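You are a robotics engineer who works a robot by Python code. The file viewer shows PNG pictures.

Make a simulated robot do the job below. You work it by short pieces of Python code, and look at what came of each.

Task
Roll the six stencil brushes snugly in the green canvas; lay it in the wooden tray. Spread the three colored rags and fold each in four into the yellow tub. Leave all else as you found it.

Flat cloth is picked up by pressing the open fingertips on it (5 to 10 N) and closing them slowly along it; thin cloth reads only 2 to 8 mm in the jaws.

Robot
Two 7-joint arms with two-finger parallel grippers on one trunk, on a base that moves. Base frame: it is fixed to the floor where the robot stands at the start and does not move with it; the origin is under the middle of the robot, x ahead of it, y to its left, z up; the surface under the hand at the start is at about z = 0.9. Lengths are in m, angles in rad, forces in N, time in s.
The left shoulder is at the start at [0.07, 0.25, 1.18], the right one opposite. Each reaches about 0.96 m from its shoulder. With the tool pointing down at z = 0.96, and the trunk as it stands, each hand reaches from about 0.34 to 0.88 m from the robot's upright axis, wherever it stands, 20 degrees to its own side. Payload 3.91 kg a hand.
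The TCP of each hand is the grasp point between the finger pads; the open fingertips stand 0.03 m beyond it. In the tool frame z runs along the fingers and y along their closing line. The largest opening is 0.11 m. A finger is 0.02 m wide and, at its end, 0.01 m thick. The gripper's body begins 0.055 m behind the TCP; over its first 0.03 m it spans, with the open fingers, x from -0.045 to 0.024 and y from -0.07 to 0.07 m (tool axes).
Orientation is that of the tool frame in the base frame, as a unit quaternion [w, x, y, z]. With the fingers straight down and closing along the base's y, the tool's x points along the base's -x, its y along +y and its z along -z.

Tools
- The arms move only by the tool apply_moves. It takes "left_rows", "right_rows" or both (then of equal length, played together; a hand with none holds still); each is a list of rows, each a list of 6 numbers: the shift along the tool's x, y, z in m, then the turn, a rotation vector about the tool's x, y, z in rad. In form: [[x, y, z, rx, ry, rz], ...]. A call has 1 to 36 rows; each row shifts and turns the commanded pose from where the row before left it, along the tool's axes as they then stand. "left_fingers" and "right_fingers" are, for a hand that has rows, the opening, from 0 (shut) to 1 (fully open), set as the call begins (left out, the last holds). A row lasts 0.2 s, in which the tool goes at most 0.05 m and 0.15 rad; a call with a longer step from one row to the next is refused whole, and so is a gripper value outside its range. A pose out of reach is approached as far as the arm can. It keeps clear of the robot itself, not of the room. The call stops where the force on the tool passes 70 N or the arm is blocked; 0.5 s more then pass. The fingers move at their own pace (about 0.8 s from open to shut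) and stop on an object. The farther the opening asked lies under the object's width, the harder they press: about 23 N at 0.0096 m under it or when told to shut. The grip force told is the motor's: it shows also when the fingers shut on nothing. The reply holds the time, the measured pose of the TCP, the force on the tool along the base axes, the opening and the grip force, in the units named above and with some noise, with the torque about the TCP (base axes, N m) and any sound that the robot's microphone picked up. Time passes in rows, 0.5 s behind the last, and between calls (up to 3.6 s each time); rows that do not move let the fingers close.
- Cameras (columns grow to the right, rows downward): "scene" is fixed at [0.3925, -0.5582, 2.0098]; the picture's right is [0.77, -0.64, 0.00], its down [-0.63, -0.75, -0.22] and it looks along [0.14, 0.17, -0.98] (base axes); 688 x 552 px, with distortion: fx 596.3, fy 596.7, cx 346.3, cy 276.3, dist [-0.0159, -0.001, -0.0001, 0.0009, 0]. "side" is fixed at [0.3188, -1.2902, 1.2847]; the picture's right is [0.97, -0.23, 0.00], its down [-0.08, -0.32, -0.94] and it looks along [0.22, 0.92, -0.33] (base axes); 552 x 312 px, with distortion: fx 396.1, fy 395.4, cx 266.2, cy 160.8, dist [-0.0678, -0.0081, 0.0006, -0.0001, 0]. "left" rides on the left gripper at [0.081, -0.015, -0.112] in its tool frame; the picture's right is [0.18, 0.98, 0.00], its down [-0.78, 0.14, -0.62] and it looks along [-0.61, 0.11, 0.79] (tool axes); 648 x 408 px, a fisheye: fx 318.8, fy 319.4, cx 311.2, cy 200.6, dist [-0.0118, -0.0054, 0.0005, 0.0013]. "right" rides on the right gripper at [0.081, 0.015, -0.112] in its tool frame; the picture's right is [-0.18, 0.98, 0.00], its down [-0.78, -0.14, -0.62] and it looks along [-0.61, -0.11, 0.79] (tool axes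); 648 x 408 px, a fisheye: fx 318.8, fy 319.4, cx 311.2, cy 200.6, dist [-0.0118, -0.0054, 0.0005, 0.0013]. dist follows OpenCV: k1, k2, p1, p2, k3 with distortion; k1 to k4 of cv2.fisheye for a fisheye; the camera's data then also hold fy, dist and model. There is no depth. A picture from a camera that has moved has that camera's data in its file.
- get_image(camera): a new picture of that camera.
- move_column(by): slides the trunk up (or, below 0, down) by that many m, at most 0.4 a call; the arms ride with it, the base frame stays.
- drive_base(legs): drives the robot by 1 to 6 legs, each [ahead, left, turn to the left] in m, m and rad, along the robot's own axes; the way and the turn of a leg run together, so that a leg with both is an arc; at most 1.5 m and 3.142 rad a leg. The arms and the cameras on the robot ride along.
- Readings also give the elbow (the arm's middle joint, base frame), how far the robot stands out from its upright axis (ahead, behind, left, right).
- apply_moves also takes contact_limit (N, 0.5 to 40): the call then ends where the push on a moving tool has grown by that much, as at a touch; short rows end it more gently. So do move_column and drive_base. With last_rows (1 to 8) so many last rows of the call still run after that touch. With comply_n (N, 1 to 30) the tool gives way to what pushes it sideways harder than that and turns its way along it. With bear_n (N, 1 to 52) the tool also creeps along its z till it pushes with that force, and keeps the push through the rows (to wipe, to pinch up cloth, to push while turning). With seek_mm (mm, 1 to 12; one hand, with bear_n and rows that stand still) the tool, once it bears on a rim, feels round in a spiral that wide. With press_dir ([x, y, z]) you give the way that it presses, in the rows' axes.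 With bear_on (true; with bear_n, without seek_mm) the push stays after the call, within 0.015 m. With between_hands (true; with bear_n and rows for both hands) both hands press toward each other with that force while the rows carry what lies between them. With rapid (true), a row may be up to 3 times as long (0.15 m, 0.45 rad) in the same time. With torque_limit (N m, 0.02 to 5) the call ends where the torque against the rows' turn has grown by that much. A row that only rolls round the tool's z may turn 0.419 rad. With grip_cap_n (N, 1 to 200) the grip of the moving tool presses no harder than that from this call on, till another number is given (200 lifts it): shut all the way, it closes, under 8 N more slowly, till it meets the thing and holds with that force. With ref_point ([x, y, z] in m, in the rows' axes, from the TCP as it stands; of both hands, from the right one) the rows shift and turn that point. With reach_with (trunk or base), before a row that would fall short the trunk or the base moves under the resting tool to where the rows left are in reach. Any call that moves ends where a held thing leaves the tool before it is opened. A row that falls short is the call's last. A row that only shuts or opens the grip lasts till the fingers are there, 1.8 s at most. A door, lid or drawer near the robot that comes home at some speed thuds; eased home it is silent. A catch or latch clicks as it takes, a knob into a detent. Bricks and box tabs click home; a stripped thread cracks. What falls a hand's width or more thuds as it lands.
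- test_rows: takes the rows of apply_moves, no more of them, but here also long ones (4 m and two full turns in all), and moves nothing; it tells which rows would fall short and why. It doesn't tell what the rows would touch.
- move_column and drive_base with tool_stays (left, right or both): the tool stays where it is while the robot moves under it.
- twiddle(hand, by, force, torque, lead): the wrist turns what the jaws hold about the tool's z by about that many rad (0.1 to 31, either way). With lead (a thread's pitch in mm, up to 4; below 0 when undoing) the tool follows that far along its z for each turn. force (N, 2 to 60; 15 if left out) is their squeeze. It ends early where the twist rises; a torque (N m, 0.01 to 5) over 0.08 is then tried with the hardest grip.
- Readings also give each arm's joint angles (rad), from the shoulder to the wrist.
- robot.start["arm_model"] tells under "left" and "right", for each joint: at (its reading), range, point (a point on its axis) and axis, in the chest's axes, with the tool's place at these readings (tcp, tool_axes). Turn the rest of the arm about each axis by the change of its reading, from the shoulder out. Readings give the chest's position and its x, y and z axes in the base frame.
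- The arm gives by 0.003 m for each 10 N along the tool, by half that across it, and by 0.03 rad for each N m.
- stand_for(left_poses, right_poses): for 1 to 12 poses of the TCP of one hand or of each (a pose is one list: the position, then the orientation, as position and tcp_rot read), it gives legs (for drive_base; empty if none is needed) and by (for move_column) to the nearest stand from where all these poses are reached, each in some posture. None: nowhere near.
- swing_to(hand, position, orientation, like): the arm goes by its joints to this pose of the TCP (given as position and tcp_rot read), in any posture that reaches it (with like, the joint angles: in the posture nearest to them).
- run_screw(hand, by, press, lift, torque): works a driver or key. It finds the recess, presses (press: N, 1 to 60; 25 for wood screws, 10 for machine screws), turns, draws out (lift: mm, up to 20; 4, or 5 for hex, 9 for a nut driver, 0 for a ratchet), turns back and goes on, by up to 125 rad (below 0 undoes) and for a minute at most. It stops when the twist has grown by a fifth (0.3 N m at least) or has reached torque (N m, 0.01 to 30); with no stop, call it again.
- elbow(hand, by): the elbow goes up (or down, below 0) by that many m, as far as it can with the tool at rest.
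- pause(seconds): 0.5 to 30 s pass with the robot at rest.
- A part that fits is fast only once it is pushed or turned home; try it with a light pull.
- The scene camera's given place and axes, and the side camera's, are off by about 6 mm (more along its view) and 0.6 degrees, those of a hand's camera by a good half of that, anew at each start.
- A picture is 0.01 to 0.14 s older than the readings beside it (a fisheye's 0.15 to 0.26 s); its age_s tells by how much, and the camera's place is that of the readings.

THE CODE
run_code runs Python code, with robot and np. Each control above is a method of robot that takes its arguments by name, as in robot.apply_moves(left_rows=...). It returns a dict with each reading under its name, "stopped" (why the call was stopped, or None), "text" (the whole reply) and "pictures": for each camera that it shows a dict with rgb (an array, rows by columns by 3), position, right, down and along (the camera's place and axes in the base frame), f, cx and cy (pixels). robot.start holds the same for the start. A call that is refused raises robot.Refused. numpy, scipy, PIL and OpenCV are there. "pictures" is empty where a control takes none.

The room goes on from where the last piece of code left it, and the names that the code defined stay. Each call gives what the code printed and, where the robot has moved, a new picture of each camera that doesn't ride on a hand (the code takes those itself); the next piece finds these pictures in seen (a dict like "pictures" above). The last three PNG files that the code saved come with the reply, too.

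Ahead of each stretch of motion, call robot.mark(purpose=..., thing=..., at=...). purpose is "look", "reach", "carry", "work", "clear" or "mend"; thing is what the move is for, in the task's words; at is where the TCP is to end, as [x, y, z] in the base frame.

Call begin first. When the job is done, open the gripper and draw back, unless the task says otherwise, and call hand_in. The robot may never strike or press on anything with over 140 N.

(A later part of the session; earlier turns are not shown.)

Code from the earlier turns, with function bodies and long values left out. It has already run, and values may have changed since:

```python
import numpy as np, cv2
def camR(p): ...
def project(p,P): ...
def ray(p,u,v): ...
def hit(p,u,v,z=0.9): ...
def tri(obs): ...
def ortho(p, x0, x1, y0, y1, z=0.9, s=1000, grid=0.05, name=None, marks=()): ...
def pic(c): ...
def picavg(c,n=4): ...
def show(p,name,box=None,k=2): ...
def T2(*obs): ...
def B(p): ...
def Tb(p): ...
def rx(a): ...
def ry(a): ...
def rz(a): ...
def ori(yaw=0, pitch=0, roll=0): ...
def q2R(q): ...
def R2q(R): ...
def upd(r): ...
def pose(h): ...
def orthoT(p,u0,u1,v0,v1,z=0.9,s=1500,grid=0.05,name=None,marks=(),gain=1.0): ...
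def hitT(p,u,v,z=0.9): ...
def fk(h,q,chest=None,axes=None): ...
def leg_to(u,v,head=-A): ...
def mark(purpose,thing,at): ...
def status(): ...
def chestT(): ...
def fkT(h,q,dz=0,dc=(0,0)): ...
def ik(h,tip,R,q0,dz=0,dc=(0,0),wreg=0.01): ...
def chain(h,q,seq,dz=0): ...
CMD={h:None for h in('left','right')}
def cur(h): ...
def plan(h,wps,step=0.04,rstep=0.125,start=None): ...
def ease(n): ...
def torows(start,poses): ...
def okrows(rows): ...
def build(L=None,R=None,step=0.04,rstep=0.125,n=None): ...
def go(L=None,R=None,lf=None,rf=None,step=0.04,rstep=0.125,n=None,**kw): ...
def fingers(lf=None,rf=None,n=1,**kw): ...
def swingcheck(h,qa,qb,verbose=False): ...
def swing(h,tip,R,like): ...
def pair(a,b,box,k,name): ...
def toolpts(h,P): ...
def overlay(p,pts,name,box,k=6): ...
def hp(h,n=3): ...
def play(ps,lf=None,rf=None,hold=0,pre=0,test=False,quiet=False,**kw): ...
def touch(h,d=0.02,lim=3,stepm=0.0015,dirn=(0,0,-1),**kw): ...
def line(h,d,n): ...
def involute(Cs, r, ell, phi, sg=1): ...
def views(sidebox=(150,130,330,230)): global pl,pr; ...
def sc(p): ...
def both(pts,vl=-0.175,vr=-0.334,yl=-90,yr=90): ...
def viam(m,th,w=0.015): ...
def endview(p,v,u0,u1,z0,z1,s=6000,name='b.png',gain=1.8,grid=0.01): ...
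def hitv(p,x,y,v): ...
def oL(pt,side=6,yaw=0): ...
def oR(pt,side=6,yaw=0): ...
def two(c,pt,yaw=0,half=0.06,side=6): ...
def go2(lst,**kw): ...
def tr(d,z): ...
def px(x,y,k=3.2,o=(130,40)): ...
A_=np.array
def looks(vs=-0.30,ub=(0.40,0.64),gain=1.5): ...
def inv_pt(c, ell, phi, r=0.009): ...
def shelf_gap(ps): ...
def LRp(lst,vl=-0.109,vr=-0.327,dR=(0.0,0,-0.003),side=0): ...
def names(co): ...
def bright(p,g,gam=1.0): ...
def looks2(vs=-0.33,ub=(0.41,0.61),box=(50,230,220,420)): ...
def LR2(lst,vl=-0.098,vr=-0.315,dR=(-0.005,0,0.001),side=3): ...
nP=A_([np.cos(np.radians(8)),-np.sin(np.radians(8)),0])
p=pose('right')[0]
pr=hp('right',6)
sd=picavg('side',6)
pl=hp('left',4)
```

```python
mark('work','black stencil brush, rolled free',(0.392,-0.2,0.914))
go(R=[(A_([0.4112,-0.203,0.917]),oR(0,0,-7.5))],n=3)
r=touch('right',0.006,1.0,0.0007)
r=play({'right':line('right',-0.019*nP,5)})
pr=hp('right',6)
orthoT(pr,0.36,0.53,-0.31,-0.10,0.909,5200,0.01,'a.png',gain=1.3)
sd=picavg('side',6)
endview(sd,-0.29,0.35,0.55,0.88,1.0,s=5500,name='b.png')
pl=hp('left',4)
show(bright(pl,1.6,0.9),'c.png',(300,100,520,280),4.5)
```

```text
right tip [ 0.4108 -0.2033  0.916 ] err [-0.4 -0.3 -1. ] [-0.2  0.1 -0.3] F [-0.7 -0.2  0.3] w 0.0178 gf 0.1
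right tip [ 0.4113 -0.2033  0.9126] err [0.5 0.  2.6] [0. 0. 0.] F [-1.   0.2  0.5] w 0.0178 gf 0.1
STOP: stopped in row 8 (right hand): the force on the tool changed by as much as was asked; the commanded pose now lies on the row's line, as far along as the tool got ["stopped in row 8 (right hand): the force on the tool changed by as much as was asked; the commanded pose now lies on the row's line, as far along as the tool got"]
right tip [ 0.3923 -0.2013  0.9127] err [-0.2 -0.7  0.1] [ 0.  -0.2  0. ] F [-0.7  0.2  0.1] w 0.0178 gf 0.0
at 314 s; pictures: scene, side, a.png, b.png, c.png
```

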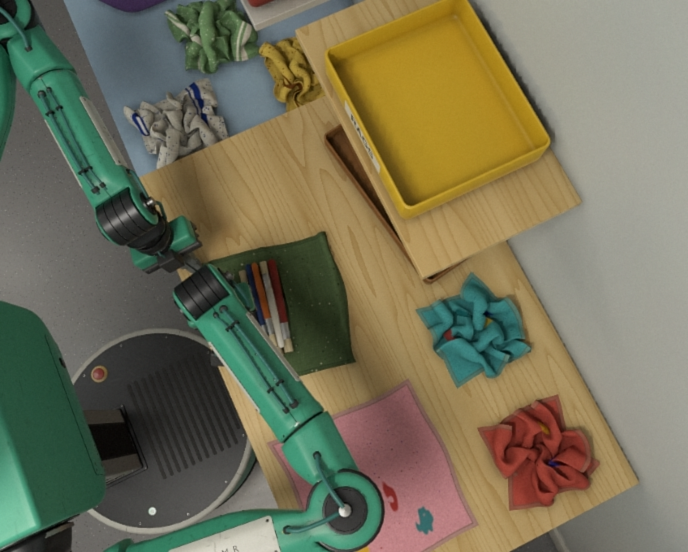

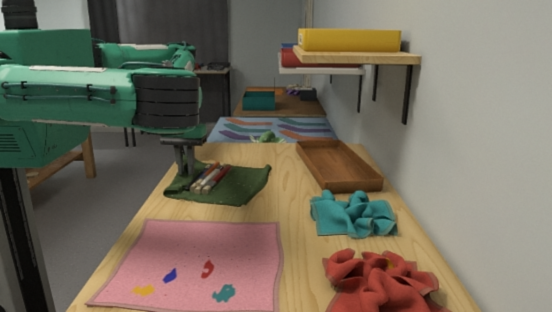

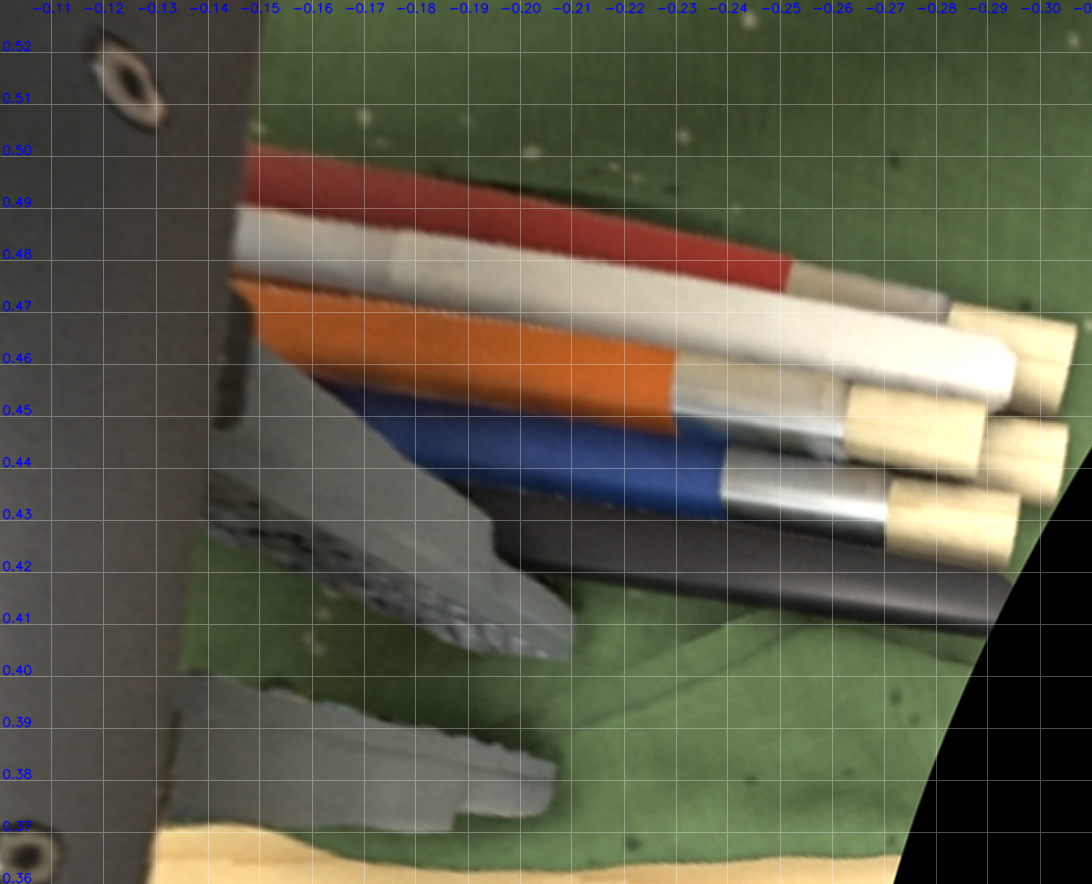

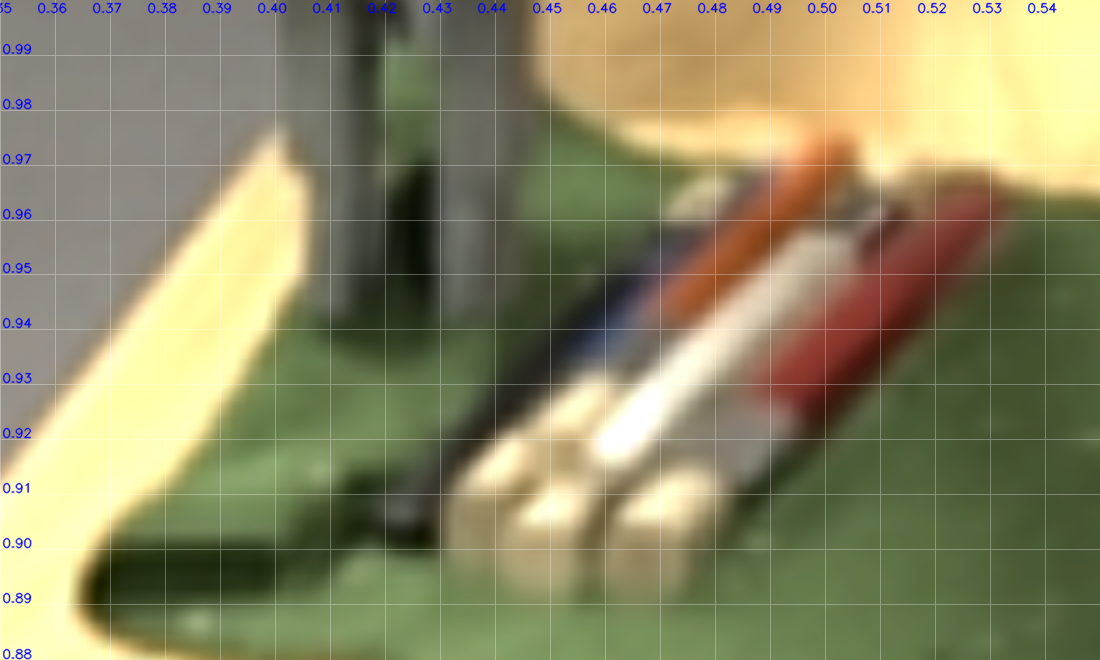

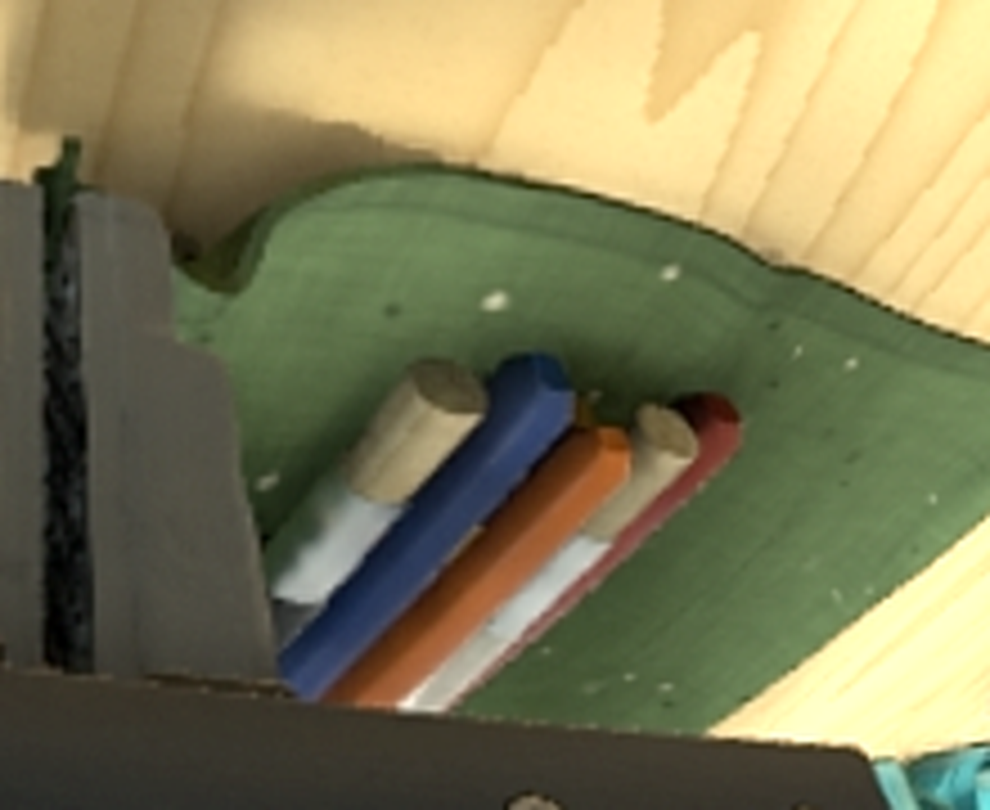

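```python
go(R=[(A_([0.400,-0.202,0.9165]),oR(0,0,-7.5)),(A_([0.4125,-0.203,0.916]),oR(0,0,-7.5)),(A_([0.4128,-0.203,0.9125]),oR(0,0,-7.5))],step=0.008)
r=play({'right':[cur('right')]*2},bear_n=2)
r=play({'right':line('right',-0.017*nP,5)},bear_n=2)
pr=hp('right',6)
orthoT(pr,0.36,0.53,-0.31,-0.10,0.909,5200,0.01,'a.png',gain=1.3)
sd=picavg('side',6)
endview(sd,-0.29,0.35,0.55,0.88,1.0,s=5500,name='b.png')
pl=hp('left',4)
show(bright(pl,1.6,0.9),'c.png',(300,100,520,280),4.5)
```

```text
right tip [ 0.4132 -0.2029  0.9125] err [0.4 0.1 0. ] [ 0.2 -0.2  0.2] F [-1.2 -0.   0.6] w 0.0178 gf 0.1
right tip [ 0.4129 -0.2026  0.9124] err [-0.3  0.3 -0.1] [0. 0. 0.] F [-1.  -0.6  2.5] w 0.0178 gf 0.3
right tip [ 0.396  -0.2007  0.9124] err [-0.  -0.4  0. ] [ 0.  -0.2 -0. ] F [0.4 0.1 2.9] w 0.0178 gf 0.1
at 318 s; pictures: scene, side, a.png, b.png, c.png
```

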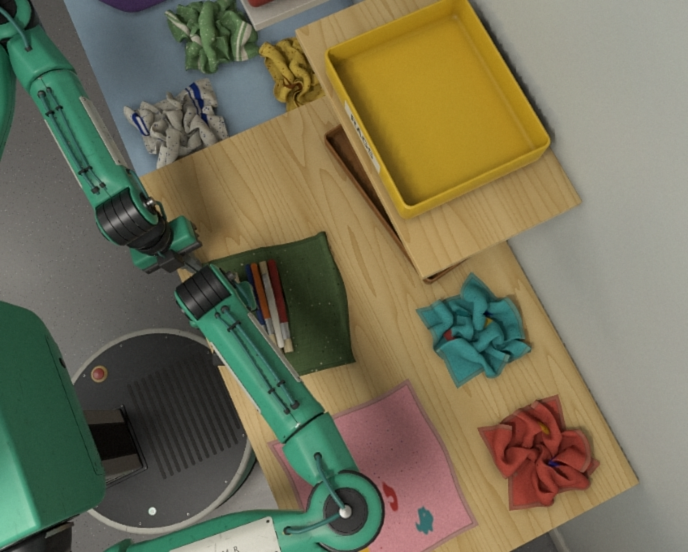

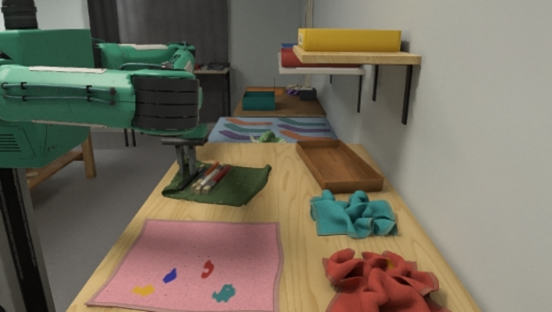

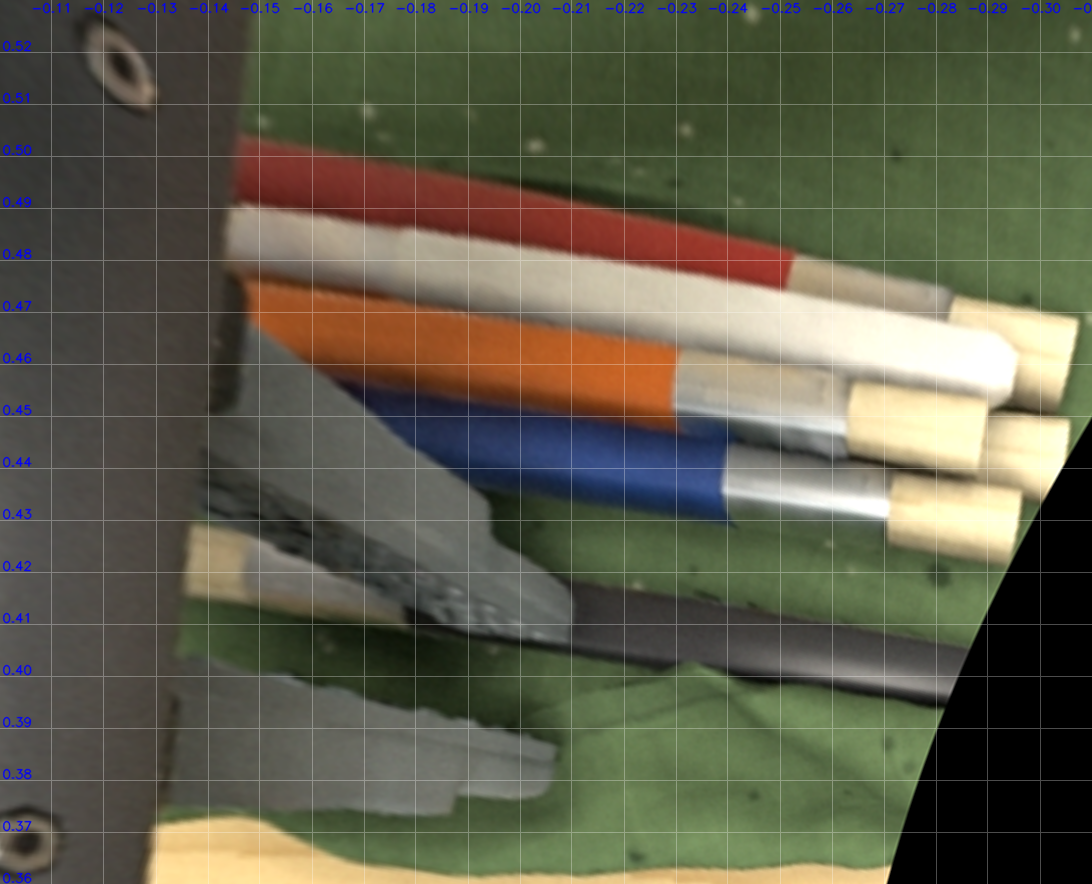

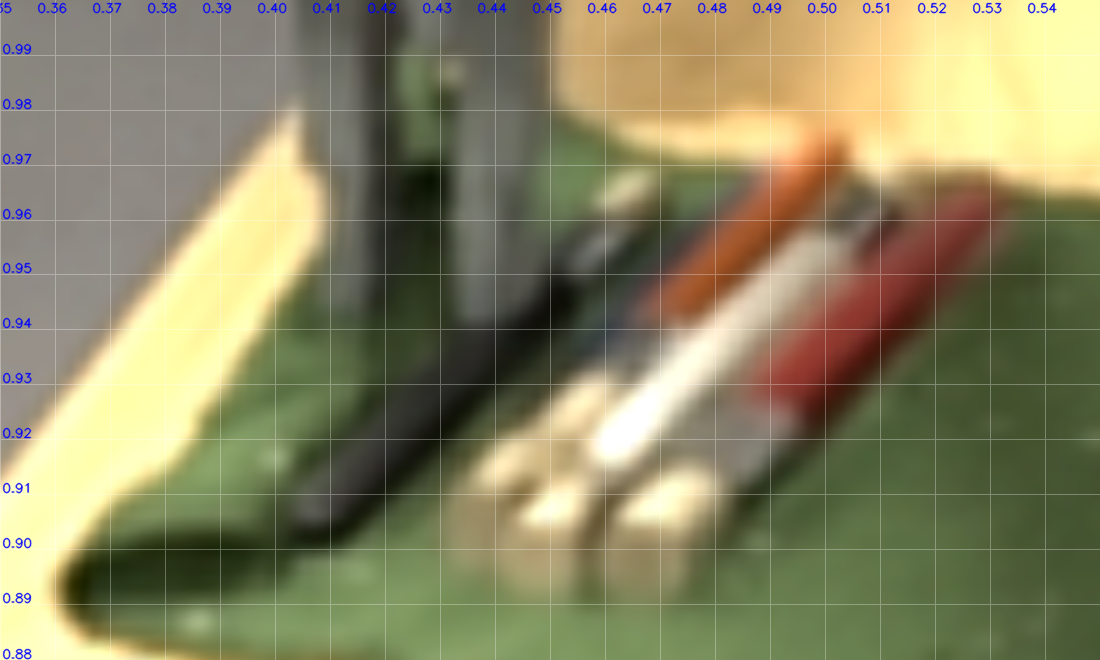

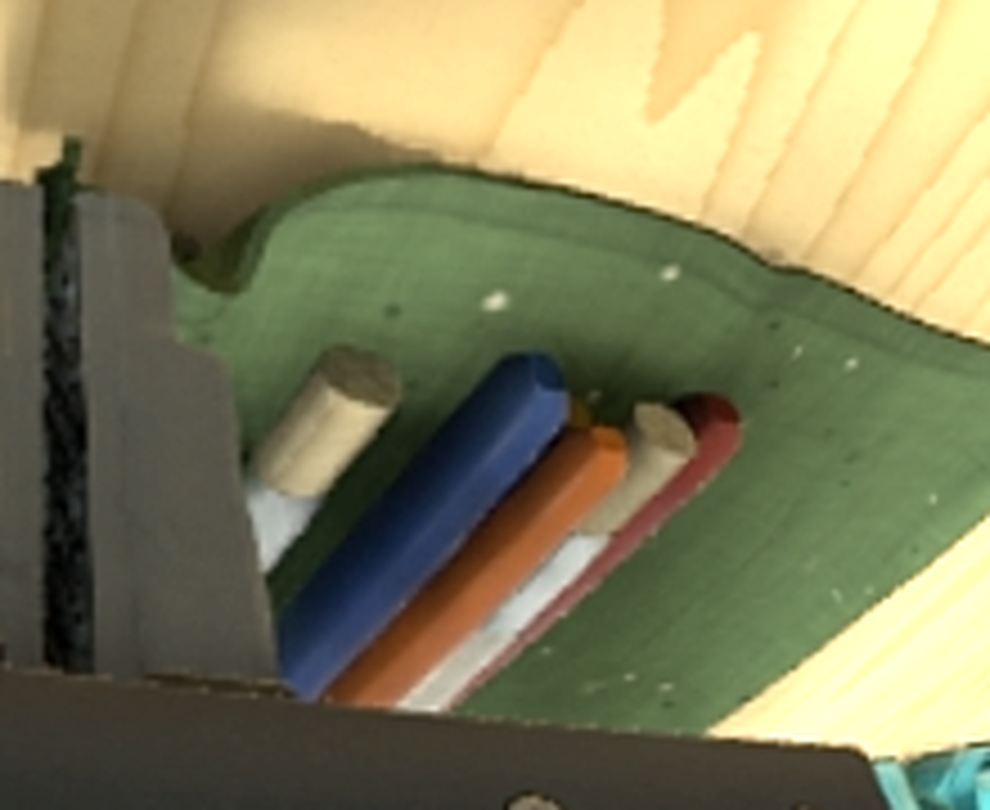

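```python
CMD['right']=None
Rp=[(A_([0.40,-0.2,0.93]),oR(0,0,-8)),(A_([0.44,-0.188,0.945]),oR(0,2,-9)),(A_([0.4665,-0.184,0.94]),oR(0,2,-9)),(A_([0.4665,-0.184,0.9055]),oR(0,1,-9))]
go(R=Rp,test=True)
mark('work','stencil brushes, base row squeezed together',Rp[-1][0])
go(R=Rp[:3],rf=0.066,grip_cap_n=200,step=0.02)
go(R=Rp[3:],step=0.012)
r=fingers(rf=0.040,n=3,grip_cap_n=16)
pr=hp('right',6)
orthoT(pr,0.38,0.53,-0.31,-0.10,0.912,5200,0.01,'a.png',gain=1.3)
sd=picavg('side',6)
endview(sd,-0.29,0.35,0.55,0.88,1.0,s=5500,name='b.png')
pl=hp('left',4)
show(bright(pl,1.6,0.9),'c.png',(300,100,520,280),4.5)
```

```text
every row is in reach
right tip [ 0.4662 -0.1837  0.9388] err [-0.3  0.3 -1.2] [ 0.1  0.6 -0.2] F [-0.7  0.1  0.3] w 0.0662 gf 0.1
right tip [ 0.4669 -0.1839  0.9055] err [0.4 0.1 0. ] [-0.2 -0.4 -0.2] F [-0.8  0.2  0.7] w 0.0662 gf 0.1
right tip [ 0.4671 -0.1837  0.9055] err [ 0.2  0.2 -0. ] [-0.1  0.2  0.1] F [-0.9 -0.2  0.1] w 0.0448 gf 11.5
at 326 s; pictures: scene, side, a.png, b.png, c.png
```

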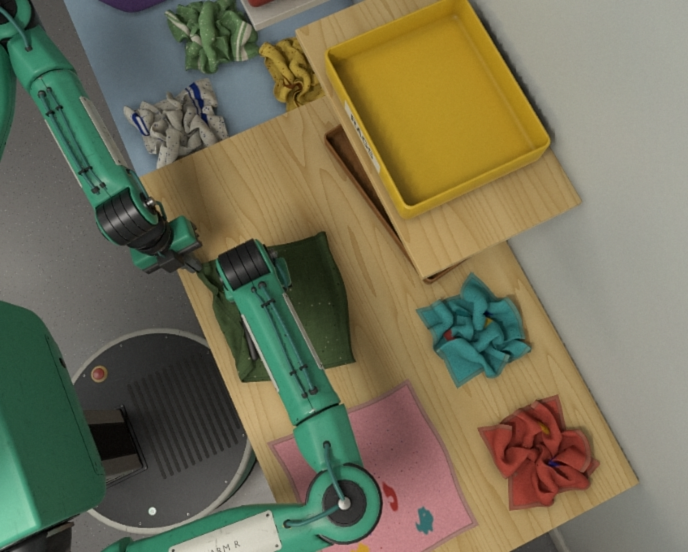

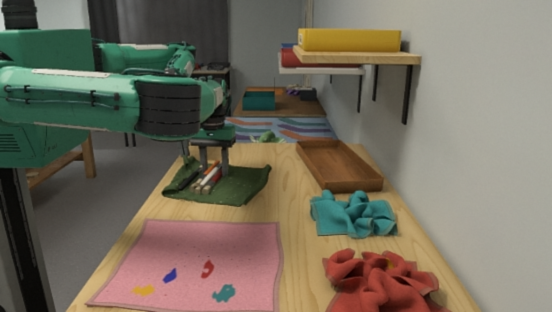

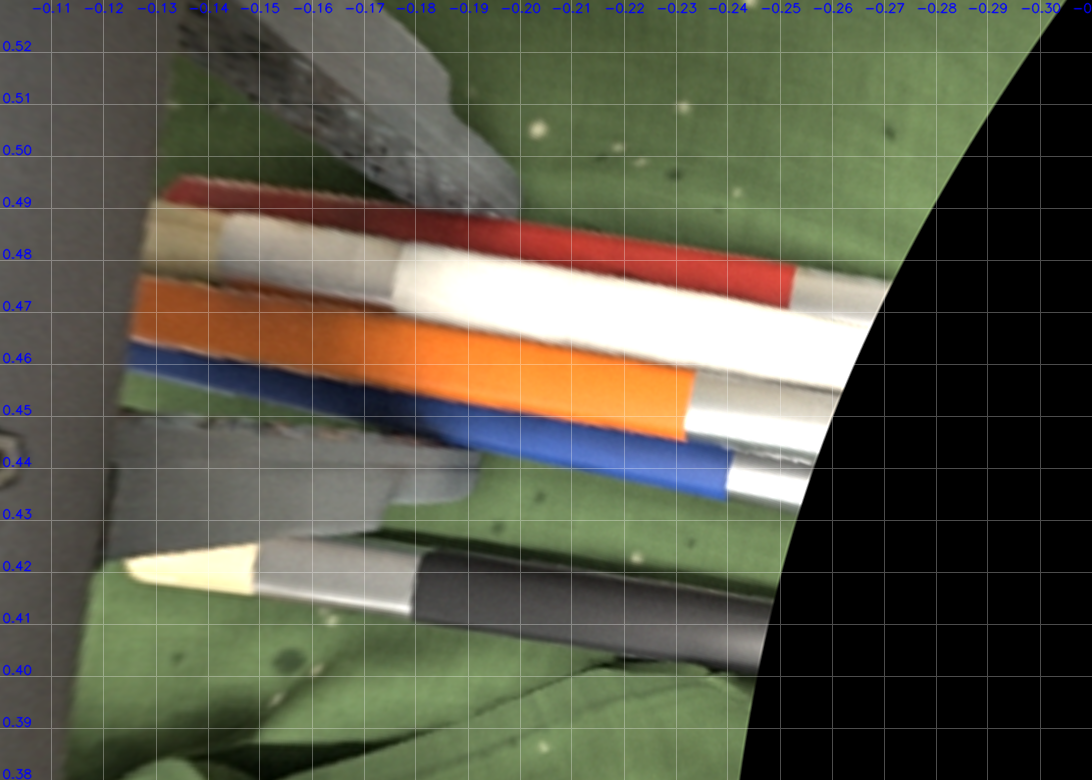

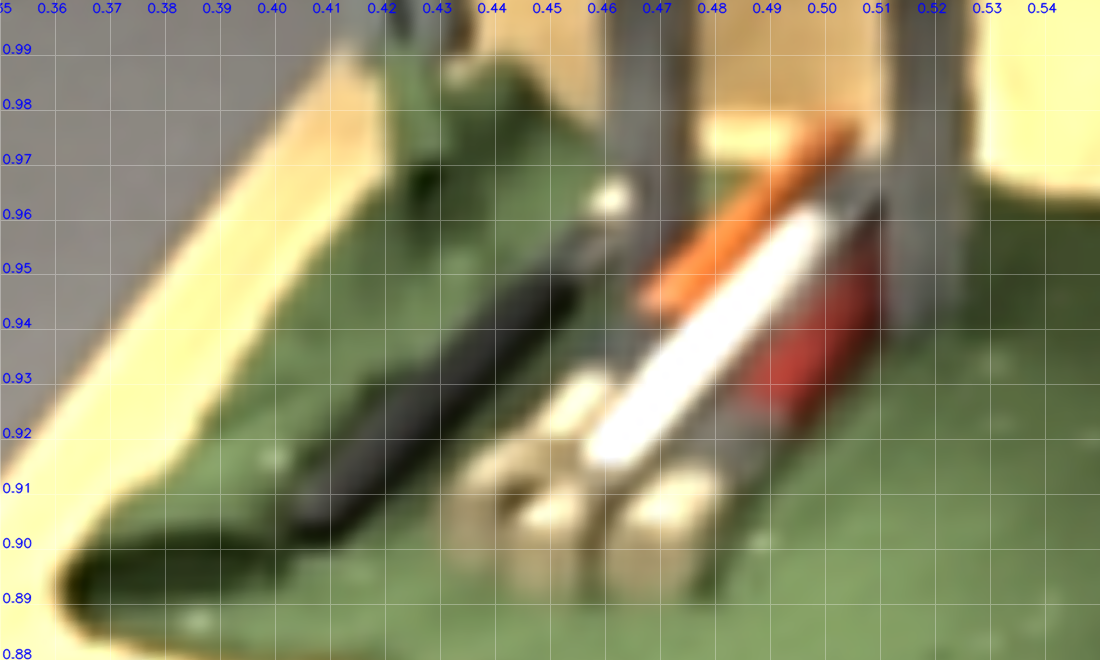

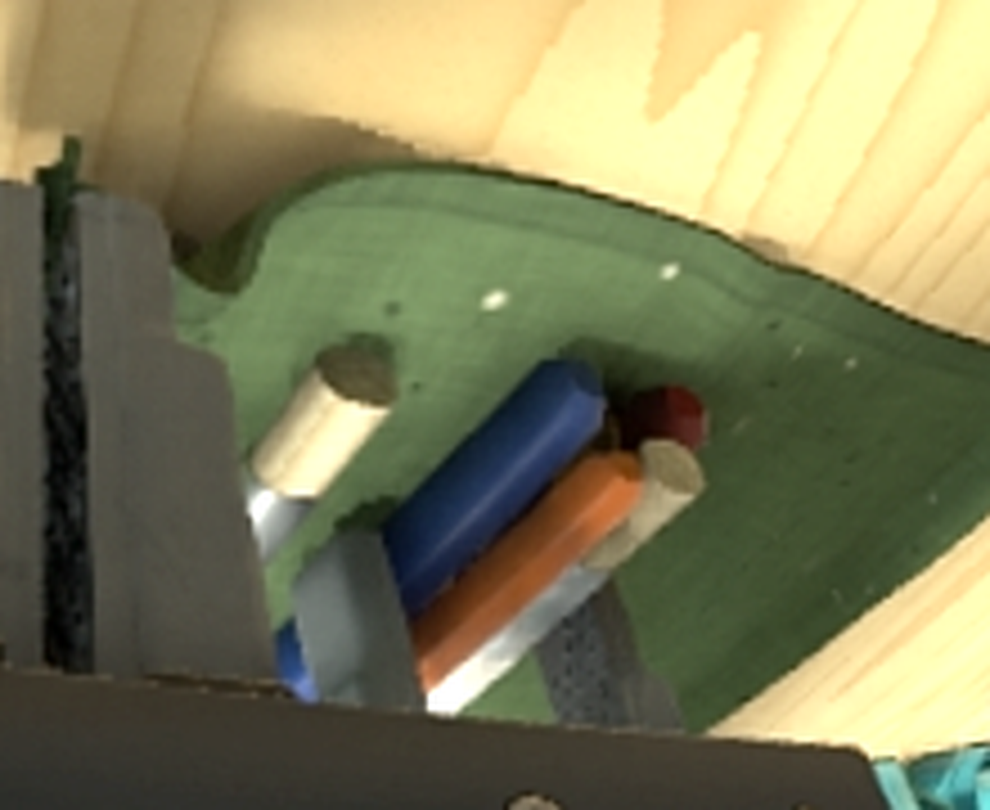

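```python
status()
```

```text
left tip [ 0.371  -0.0873  0.9245] z [ 0.18 -0.24 -0.95] y [0.98 0.   0.19] F [-0.3  0.   0.2] w 0.0022 gf 14.0 elb [0.28 0.33 1.18] q [ 1.55  1.04 -1.75  2.52  1.23 -1.21 -0.07]
right tip [ 0.4671 -0.1837  0.9055] z [ 0.01  0.01 -1.  ] y [-0.99  0.16 -0.  ] F [-0.9 -0.2  0.1] w 0.0448 gf 11.5 elb [ 0.46 -0.56  1.16] q [ 1.52  0.18 -1.67  1.78  1.49 -1.46  0.2 ]
base [-0.009 -0.258] 0.0 chest z 1.186 t 326.1 stopped None
at 326 s; pictures: none, as the robot has not moved
```

```python
pl,pr,sd,ps=looks2(vs=-0.30,ub=(0.35,0.56),box=(20,300,150,480))
orthoT(ps,0.32,0.70,-0.42,-0.02,0.905,2200,0.02,'c.png',gain=1.6)
```

```text
at 326 s; pictures: a.png, b.png, c.png
```

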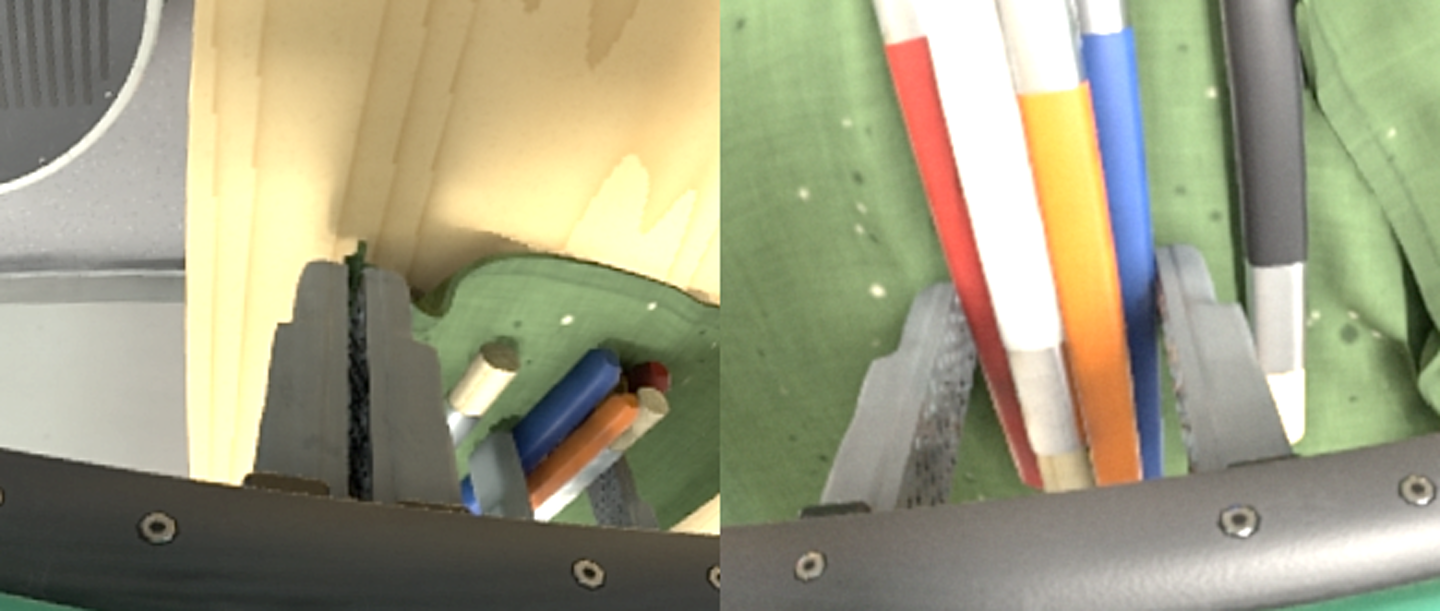

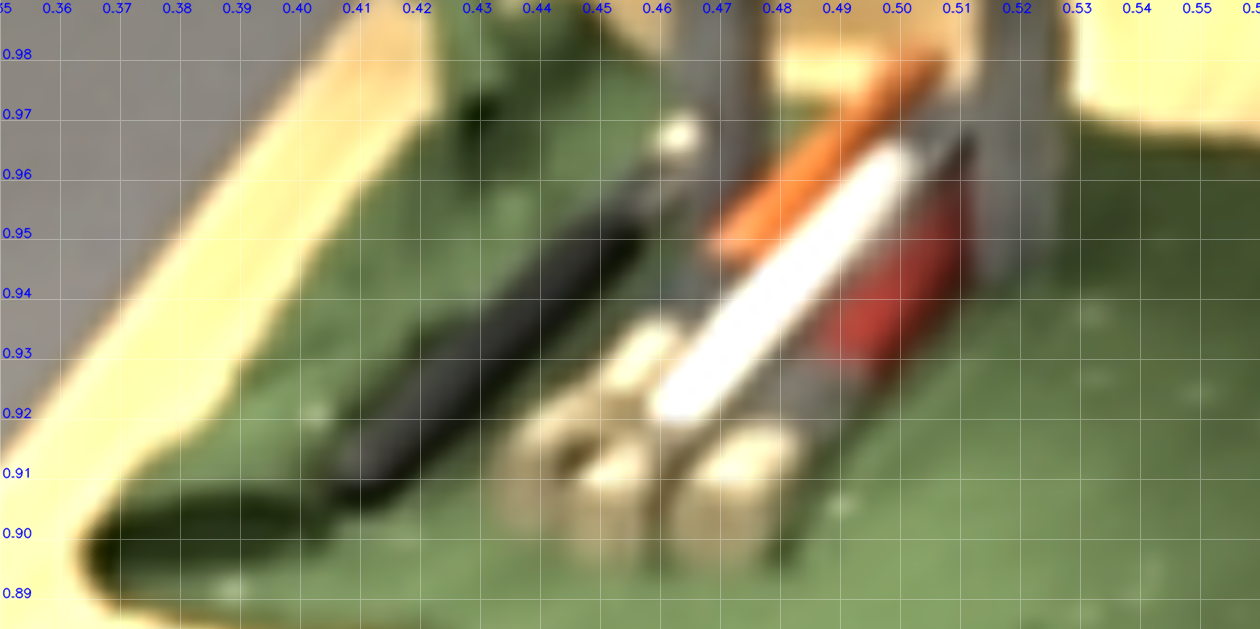

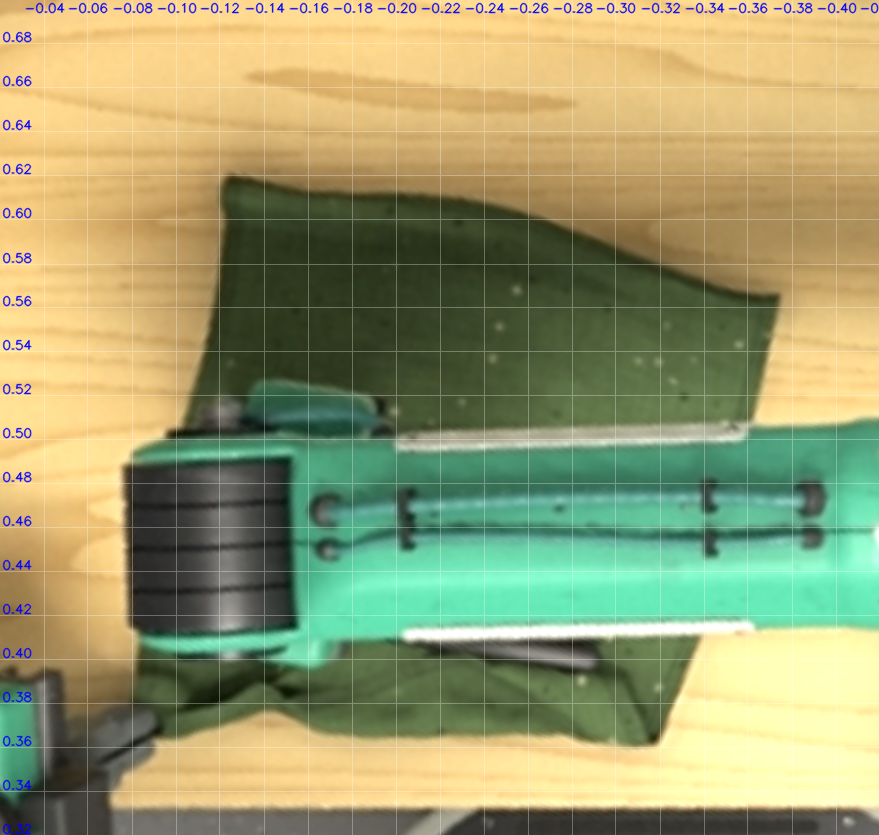

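```python
orthoT(pr,0.37,0.52,-0.33,-0.11,0.907,5000,0.01,'a.png',gain=1.4)
orthoT(pr,0.37,0.52,-0.33,-0.11,0.922,5000,0.01,'b.png',gain=1.4)
show(bright(pr,1.5,0.9),'c.png',None,2)
```

```text
at 326 s; pictures: a.png, b.png, c.png
```

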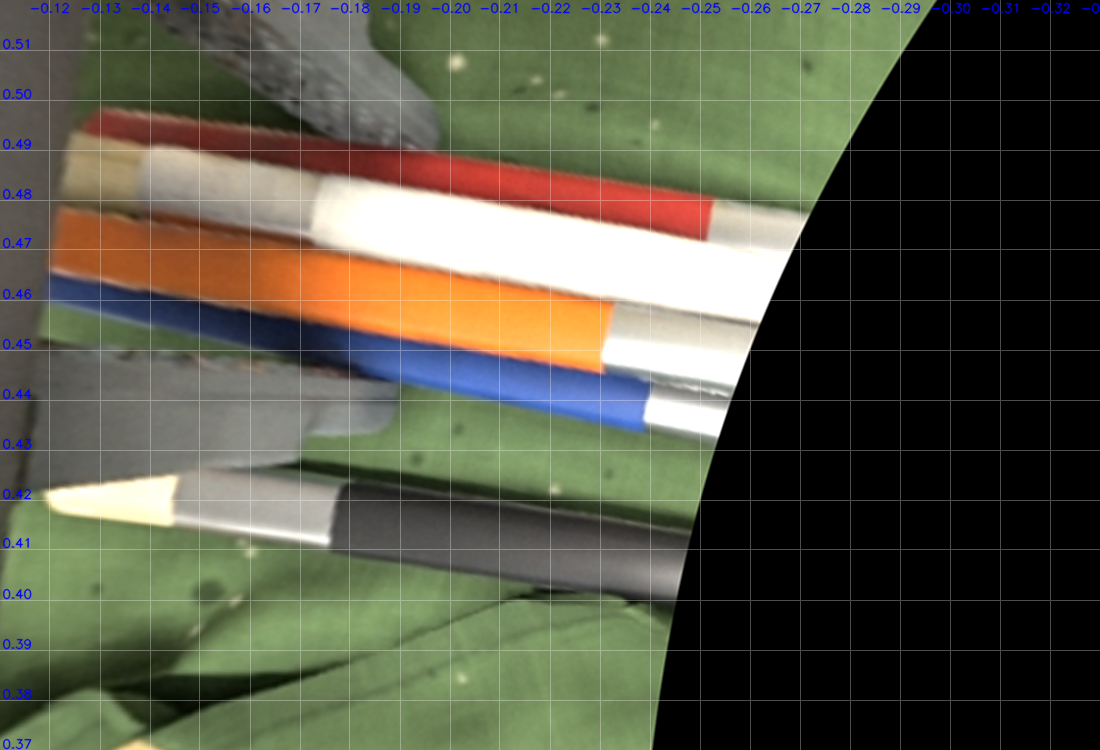

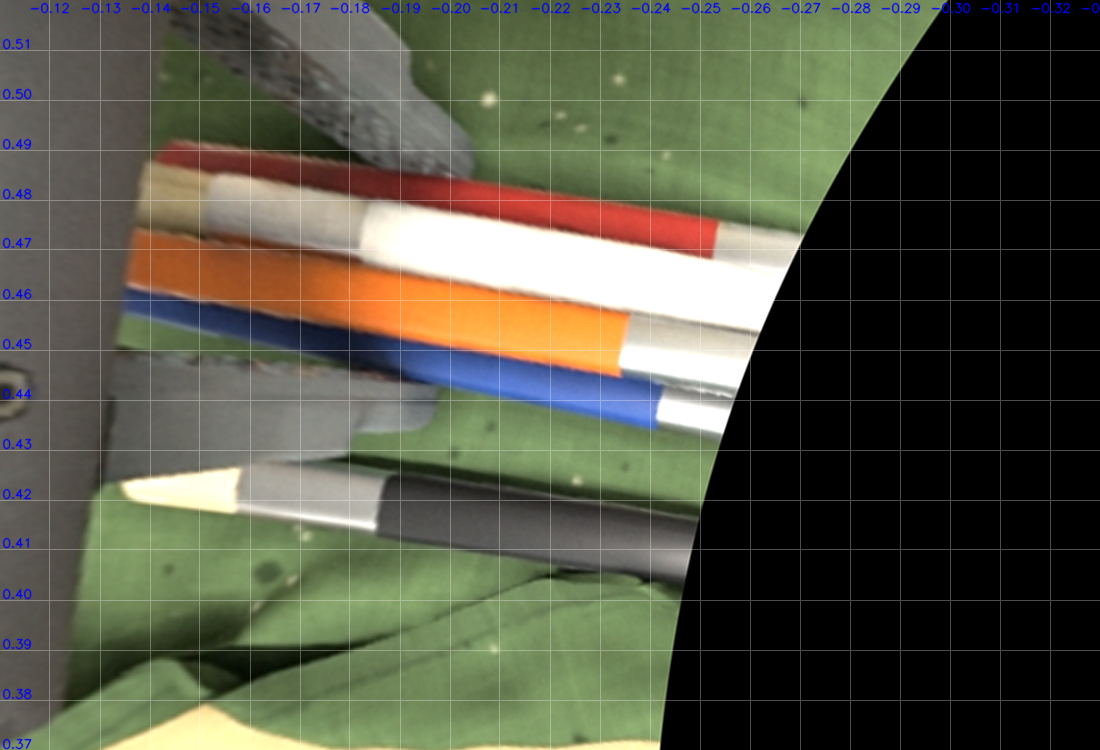

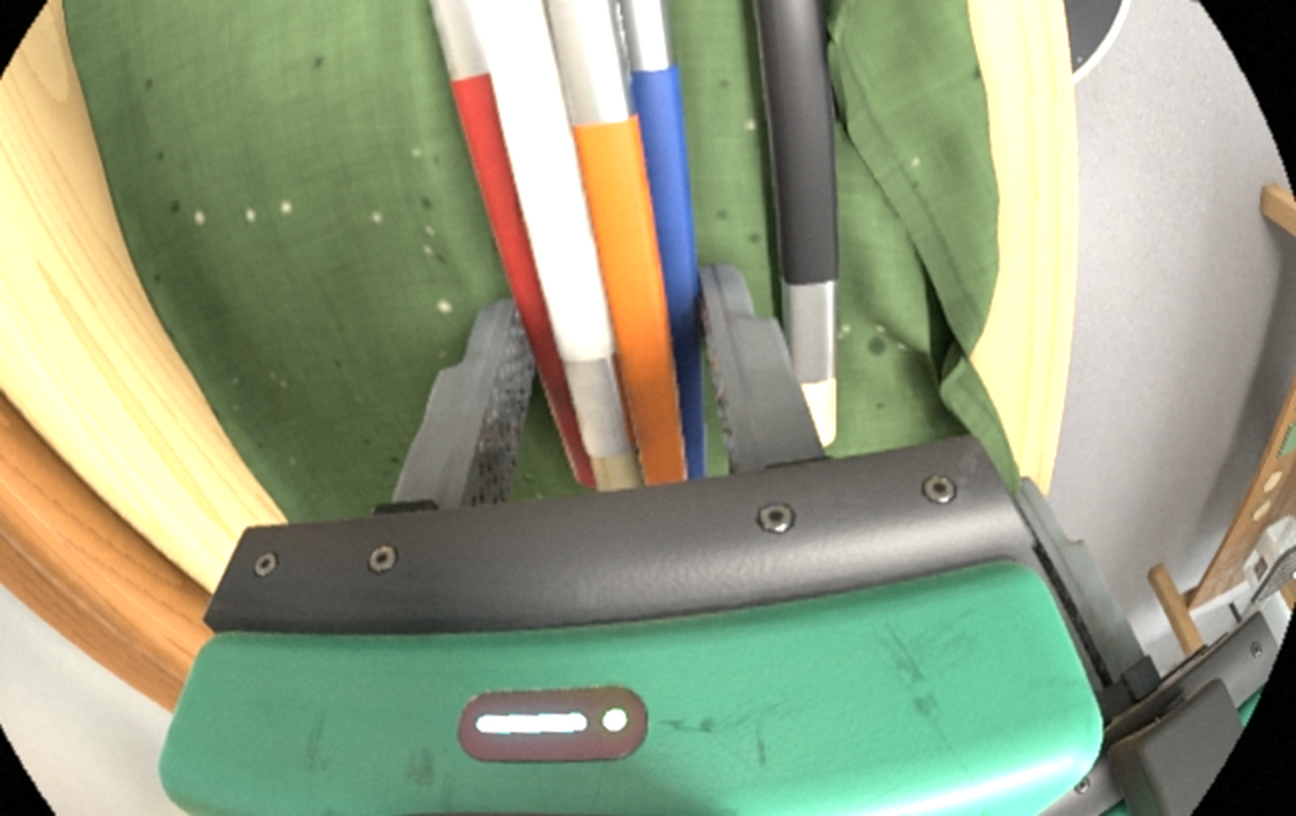

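```python
CMD['right']=None
p,R=cur('right')
mark('reach','black stencil brush',[0.4147,-0.19,0.9345])
go(R=[(p+[0,0,0.034],R)],rf=0.051,pre=3,step=0.012)
go(R=[(A_([0.440,-0.188,0.944]),oR(0,1,-8)),(A_([0.4147,-0.19,0.936]),oR(0,1,-7.5)),(A_([0.4147,-0.19,0.925]),oR(0,1,-7.5))],rf=0.019,step=0.012,hold=1)
pr=hp('right',4)
orthoT(pr,0.37,0.52,-0.30,-0.11,0.907,5000,0.01,'a.png',gain=1.4)
show(bright(pr,1.5,0.9),'c.png',None,2)
```

```text
right tip [ 0.4664 -0.184   0.9398] err [-0.7 -0.3  0.3] [-0.1  0.1  0. ] F [-0.9  0.2  0.1] w 0.0509 gf 0.1
right tip [ 0.415  -0.1904  0.9244] err [ 0.3 -0.4 -0.6] [ 0.2 -0.3  0.2] F [-0.4 -0.3  0.4] w 0.0195 gf 0.1
at 330 s; pictures: scene, side, a.png, c.png
```

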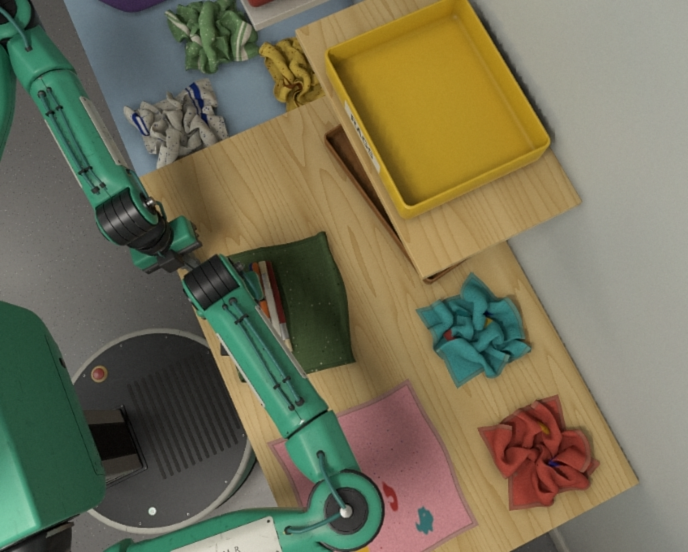

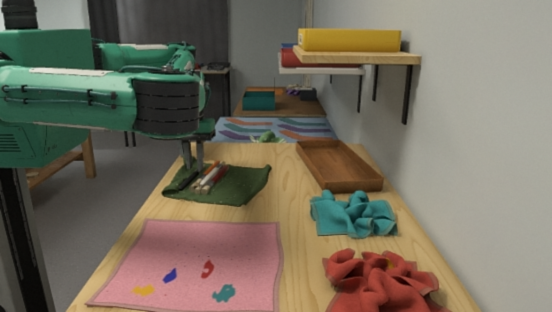

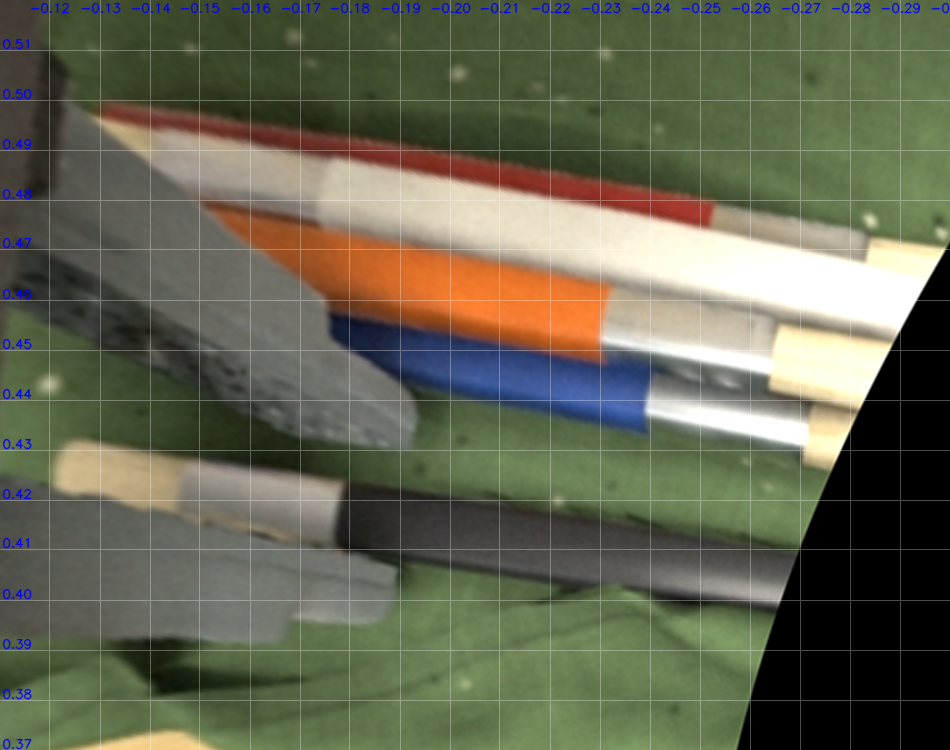

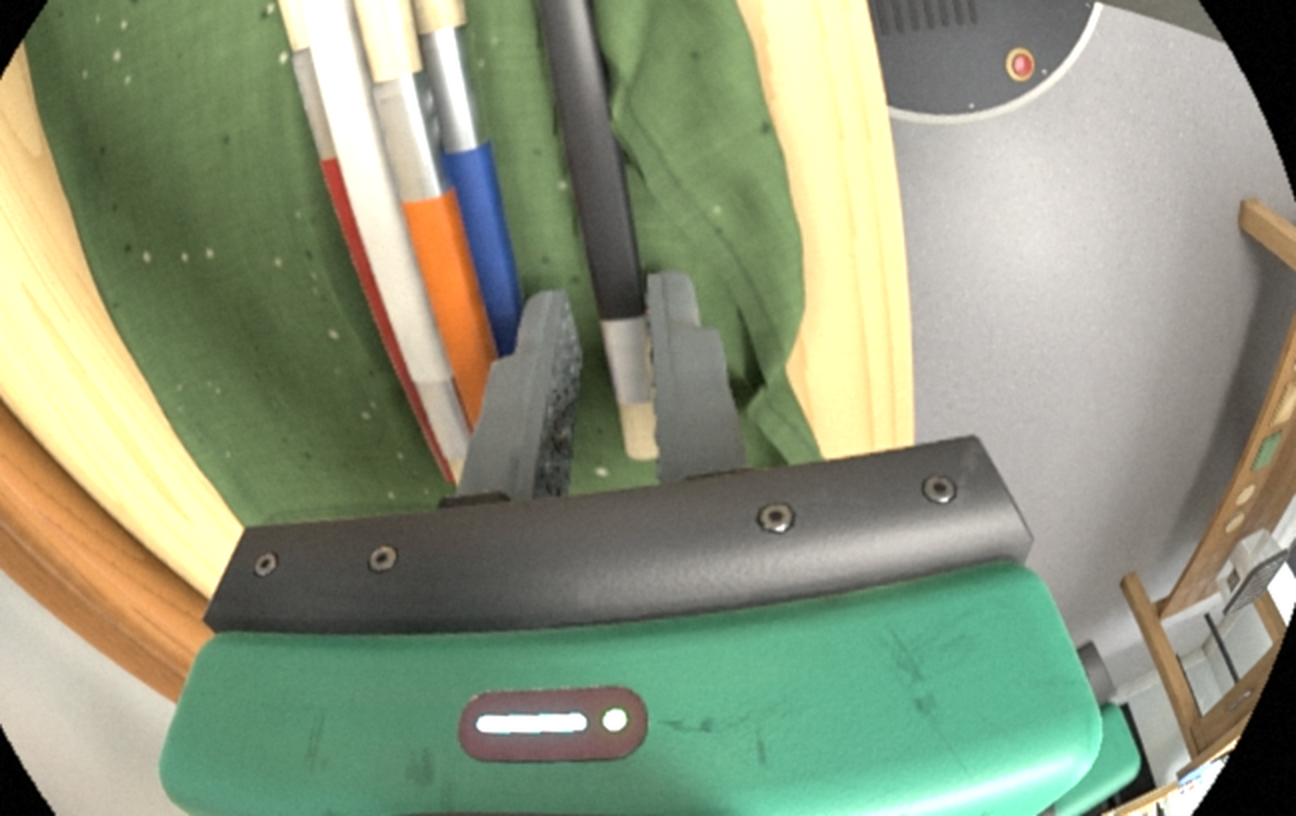

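```python
Rb=oR(0,1,-7.5)
mark('reach','black stencil brush',[0.415,-0.19,0.9345])
go(R=[(A_([0.415,-0.19,0.9045]),Rb)],step=0.007,hold=1)
fingers(rf=0.0,n=4,grip_cap_n=14)
pr=hp('right',3); show(bright(pr,1.5,0.9),'c.png',None,2)
```

```text
right tip [ 0.4147 -0.1896  0.9052] err [-0.3  0.4  0.7] [0.3 0.2 0.1] F [-0.6 -0.2  0.4] w 0.0195 gf 0.0
right tip [ 0.4155 -0.1898  0.9053] err [ 0.8 -0.2  0.1] [-0.2  0.2  0. ] F [-0.5  0.3  0.3] w 0.0138 gf 13.5
at 333 s; pictures: scene, side, c.png
```

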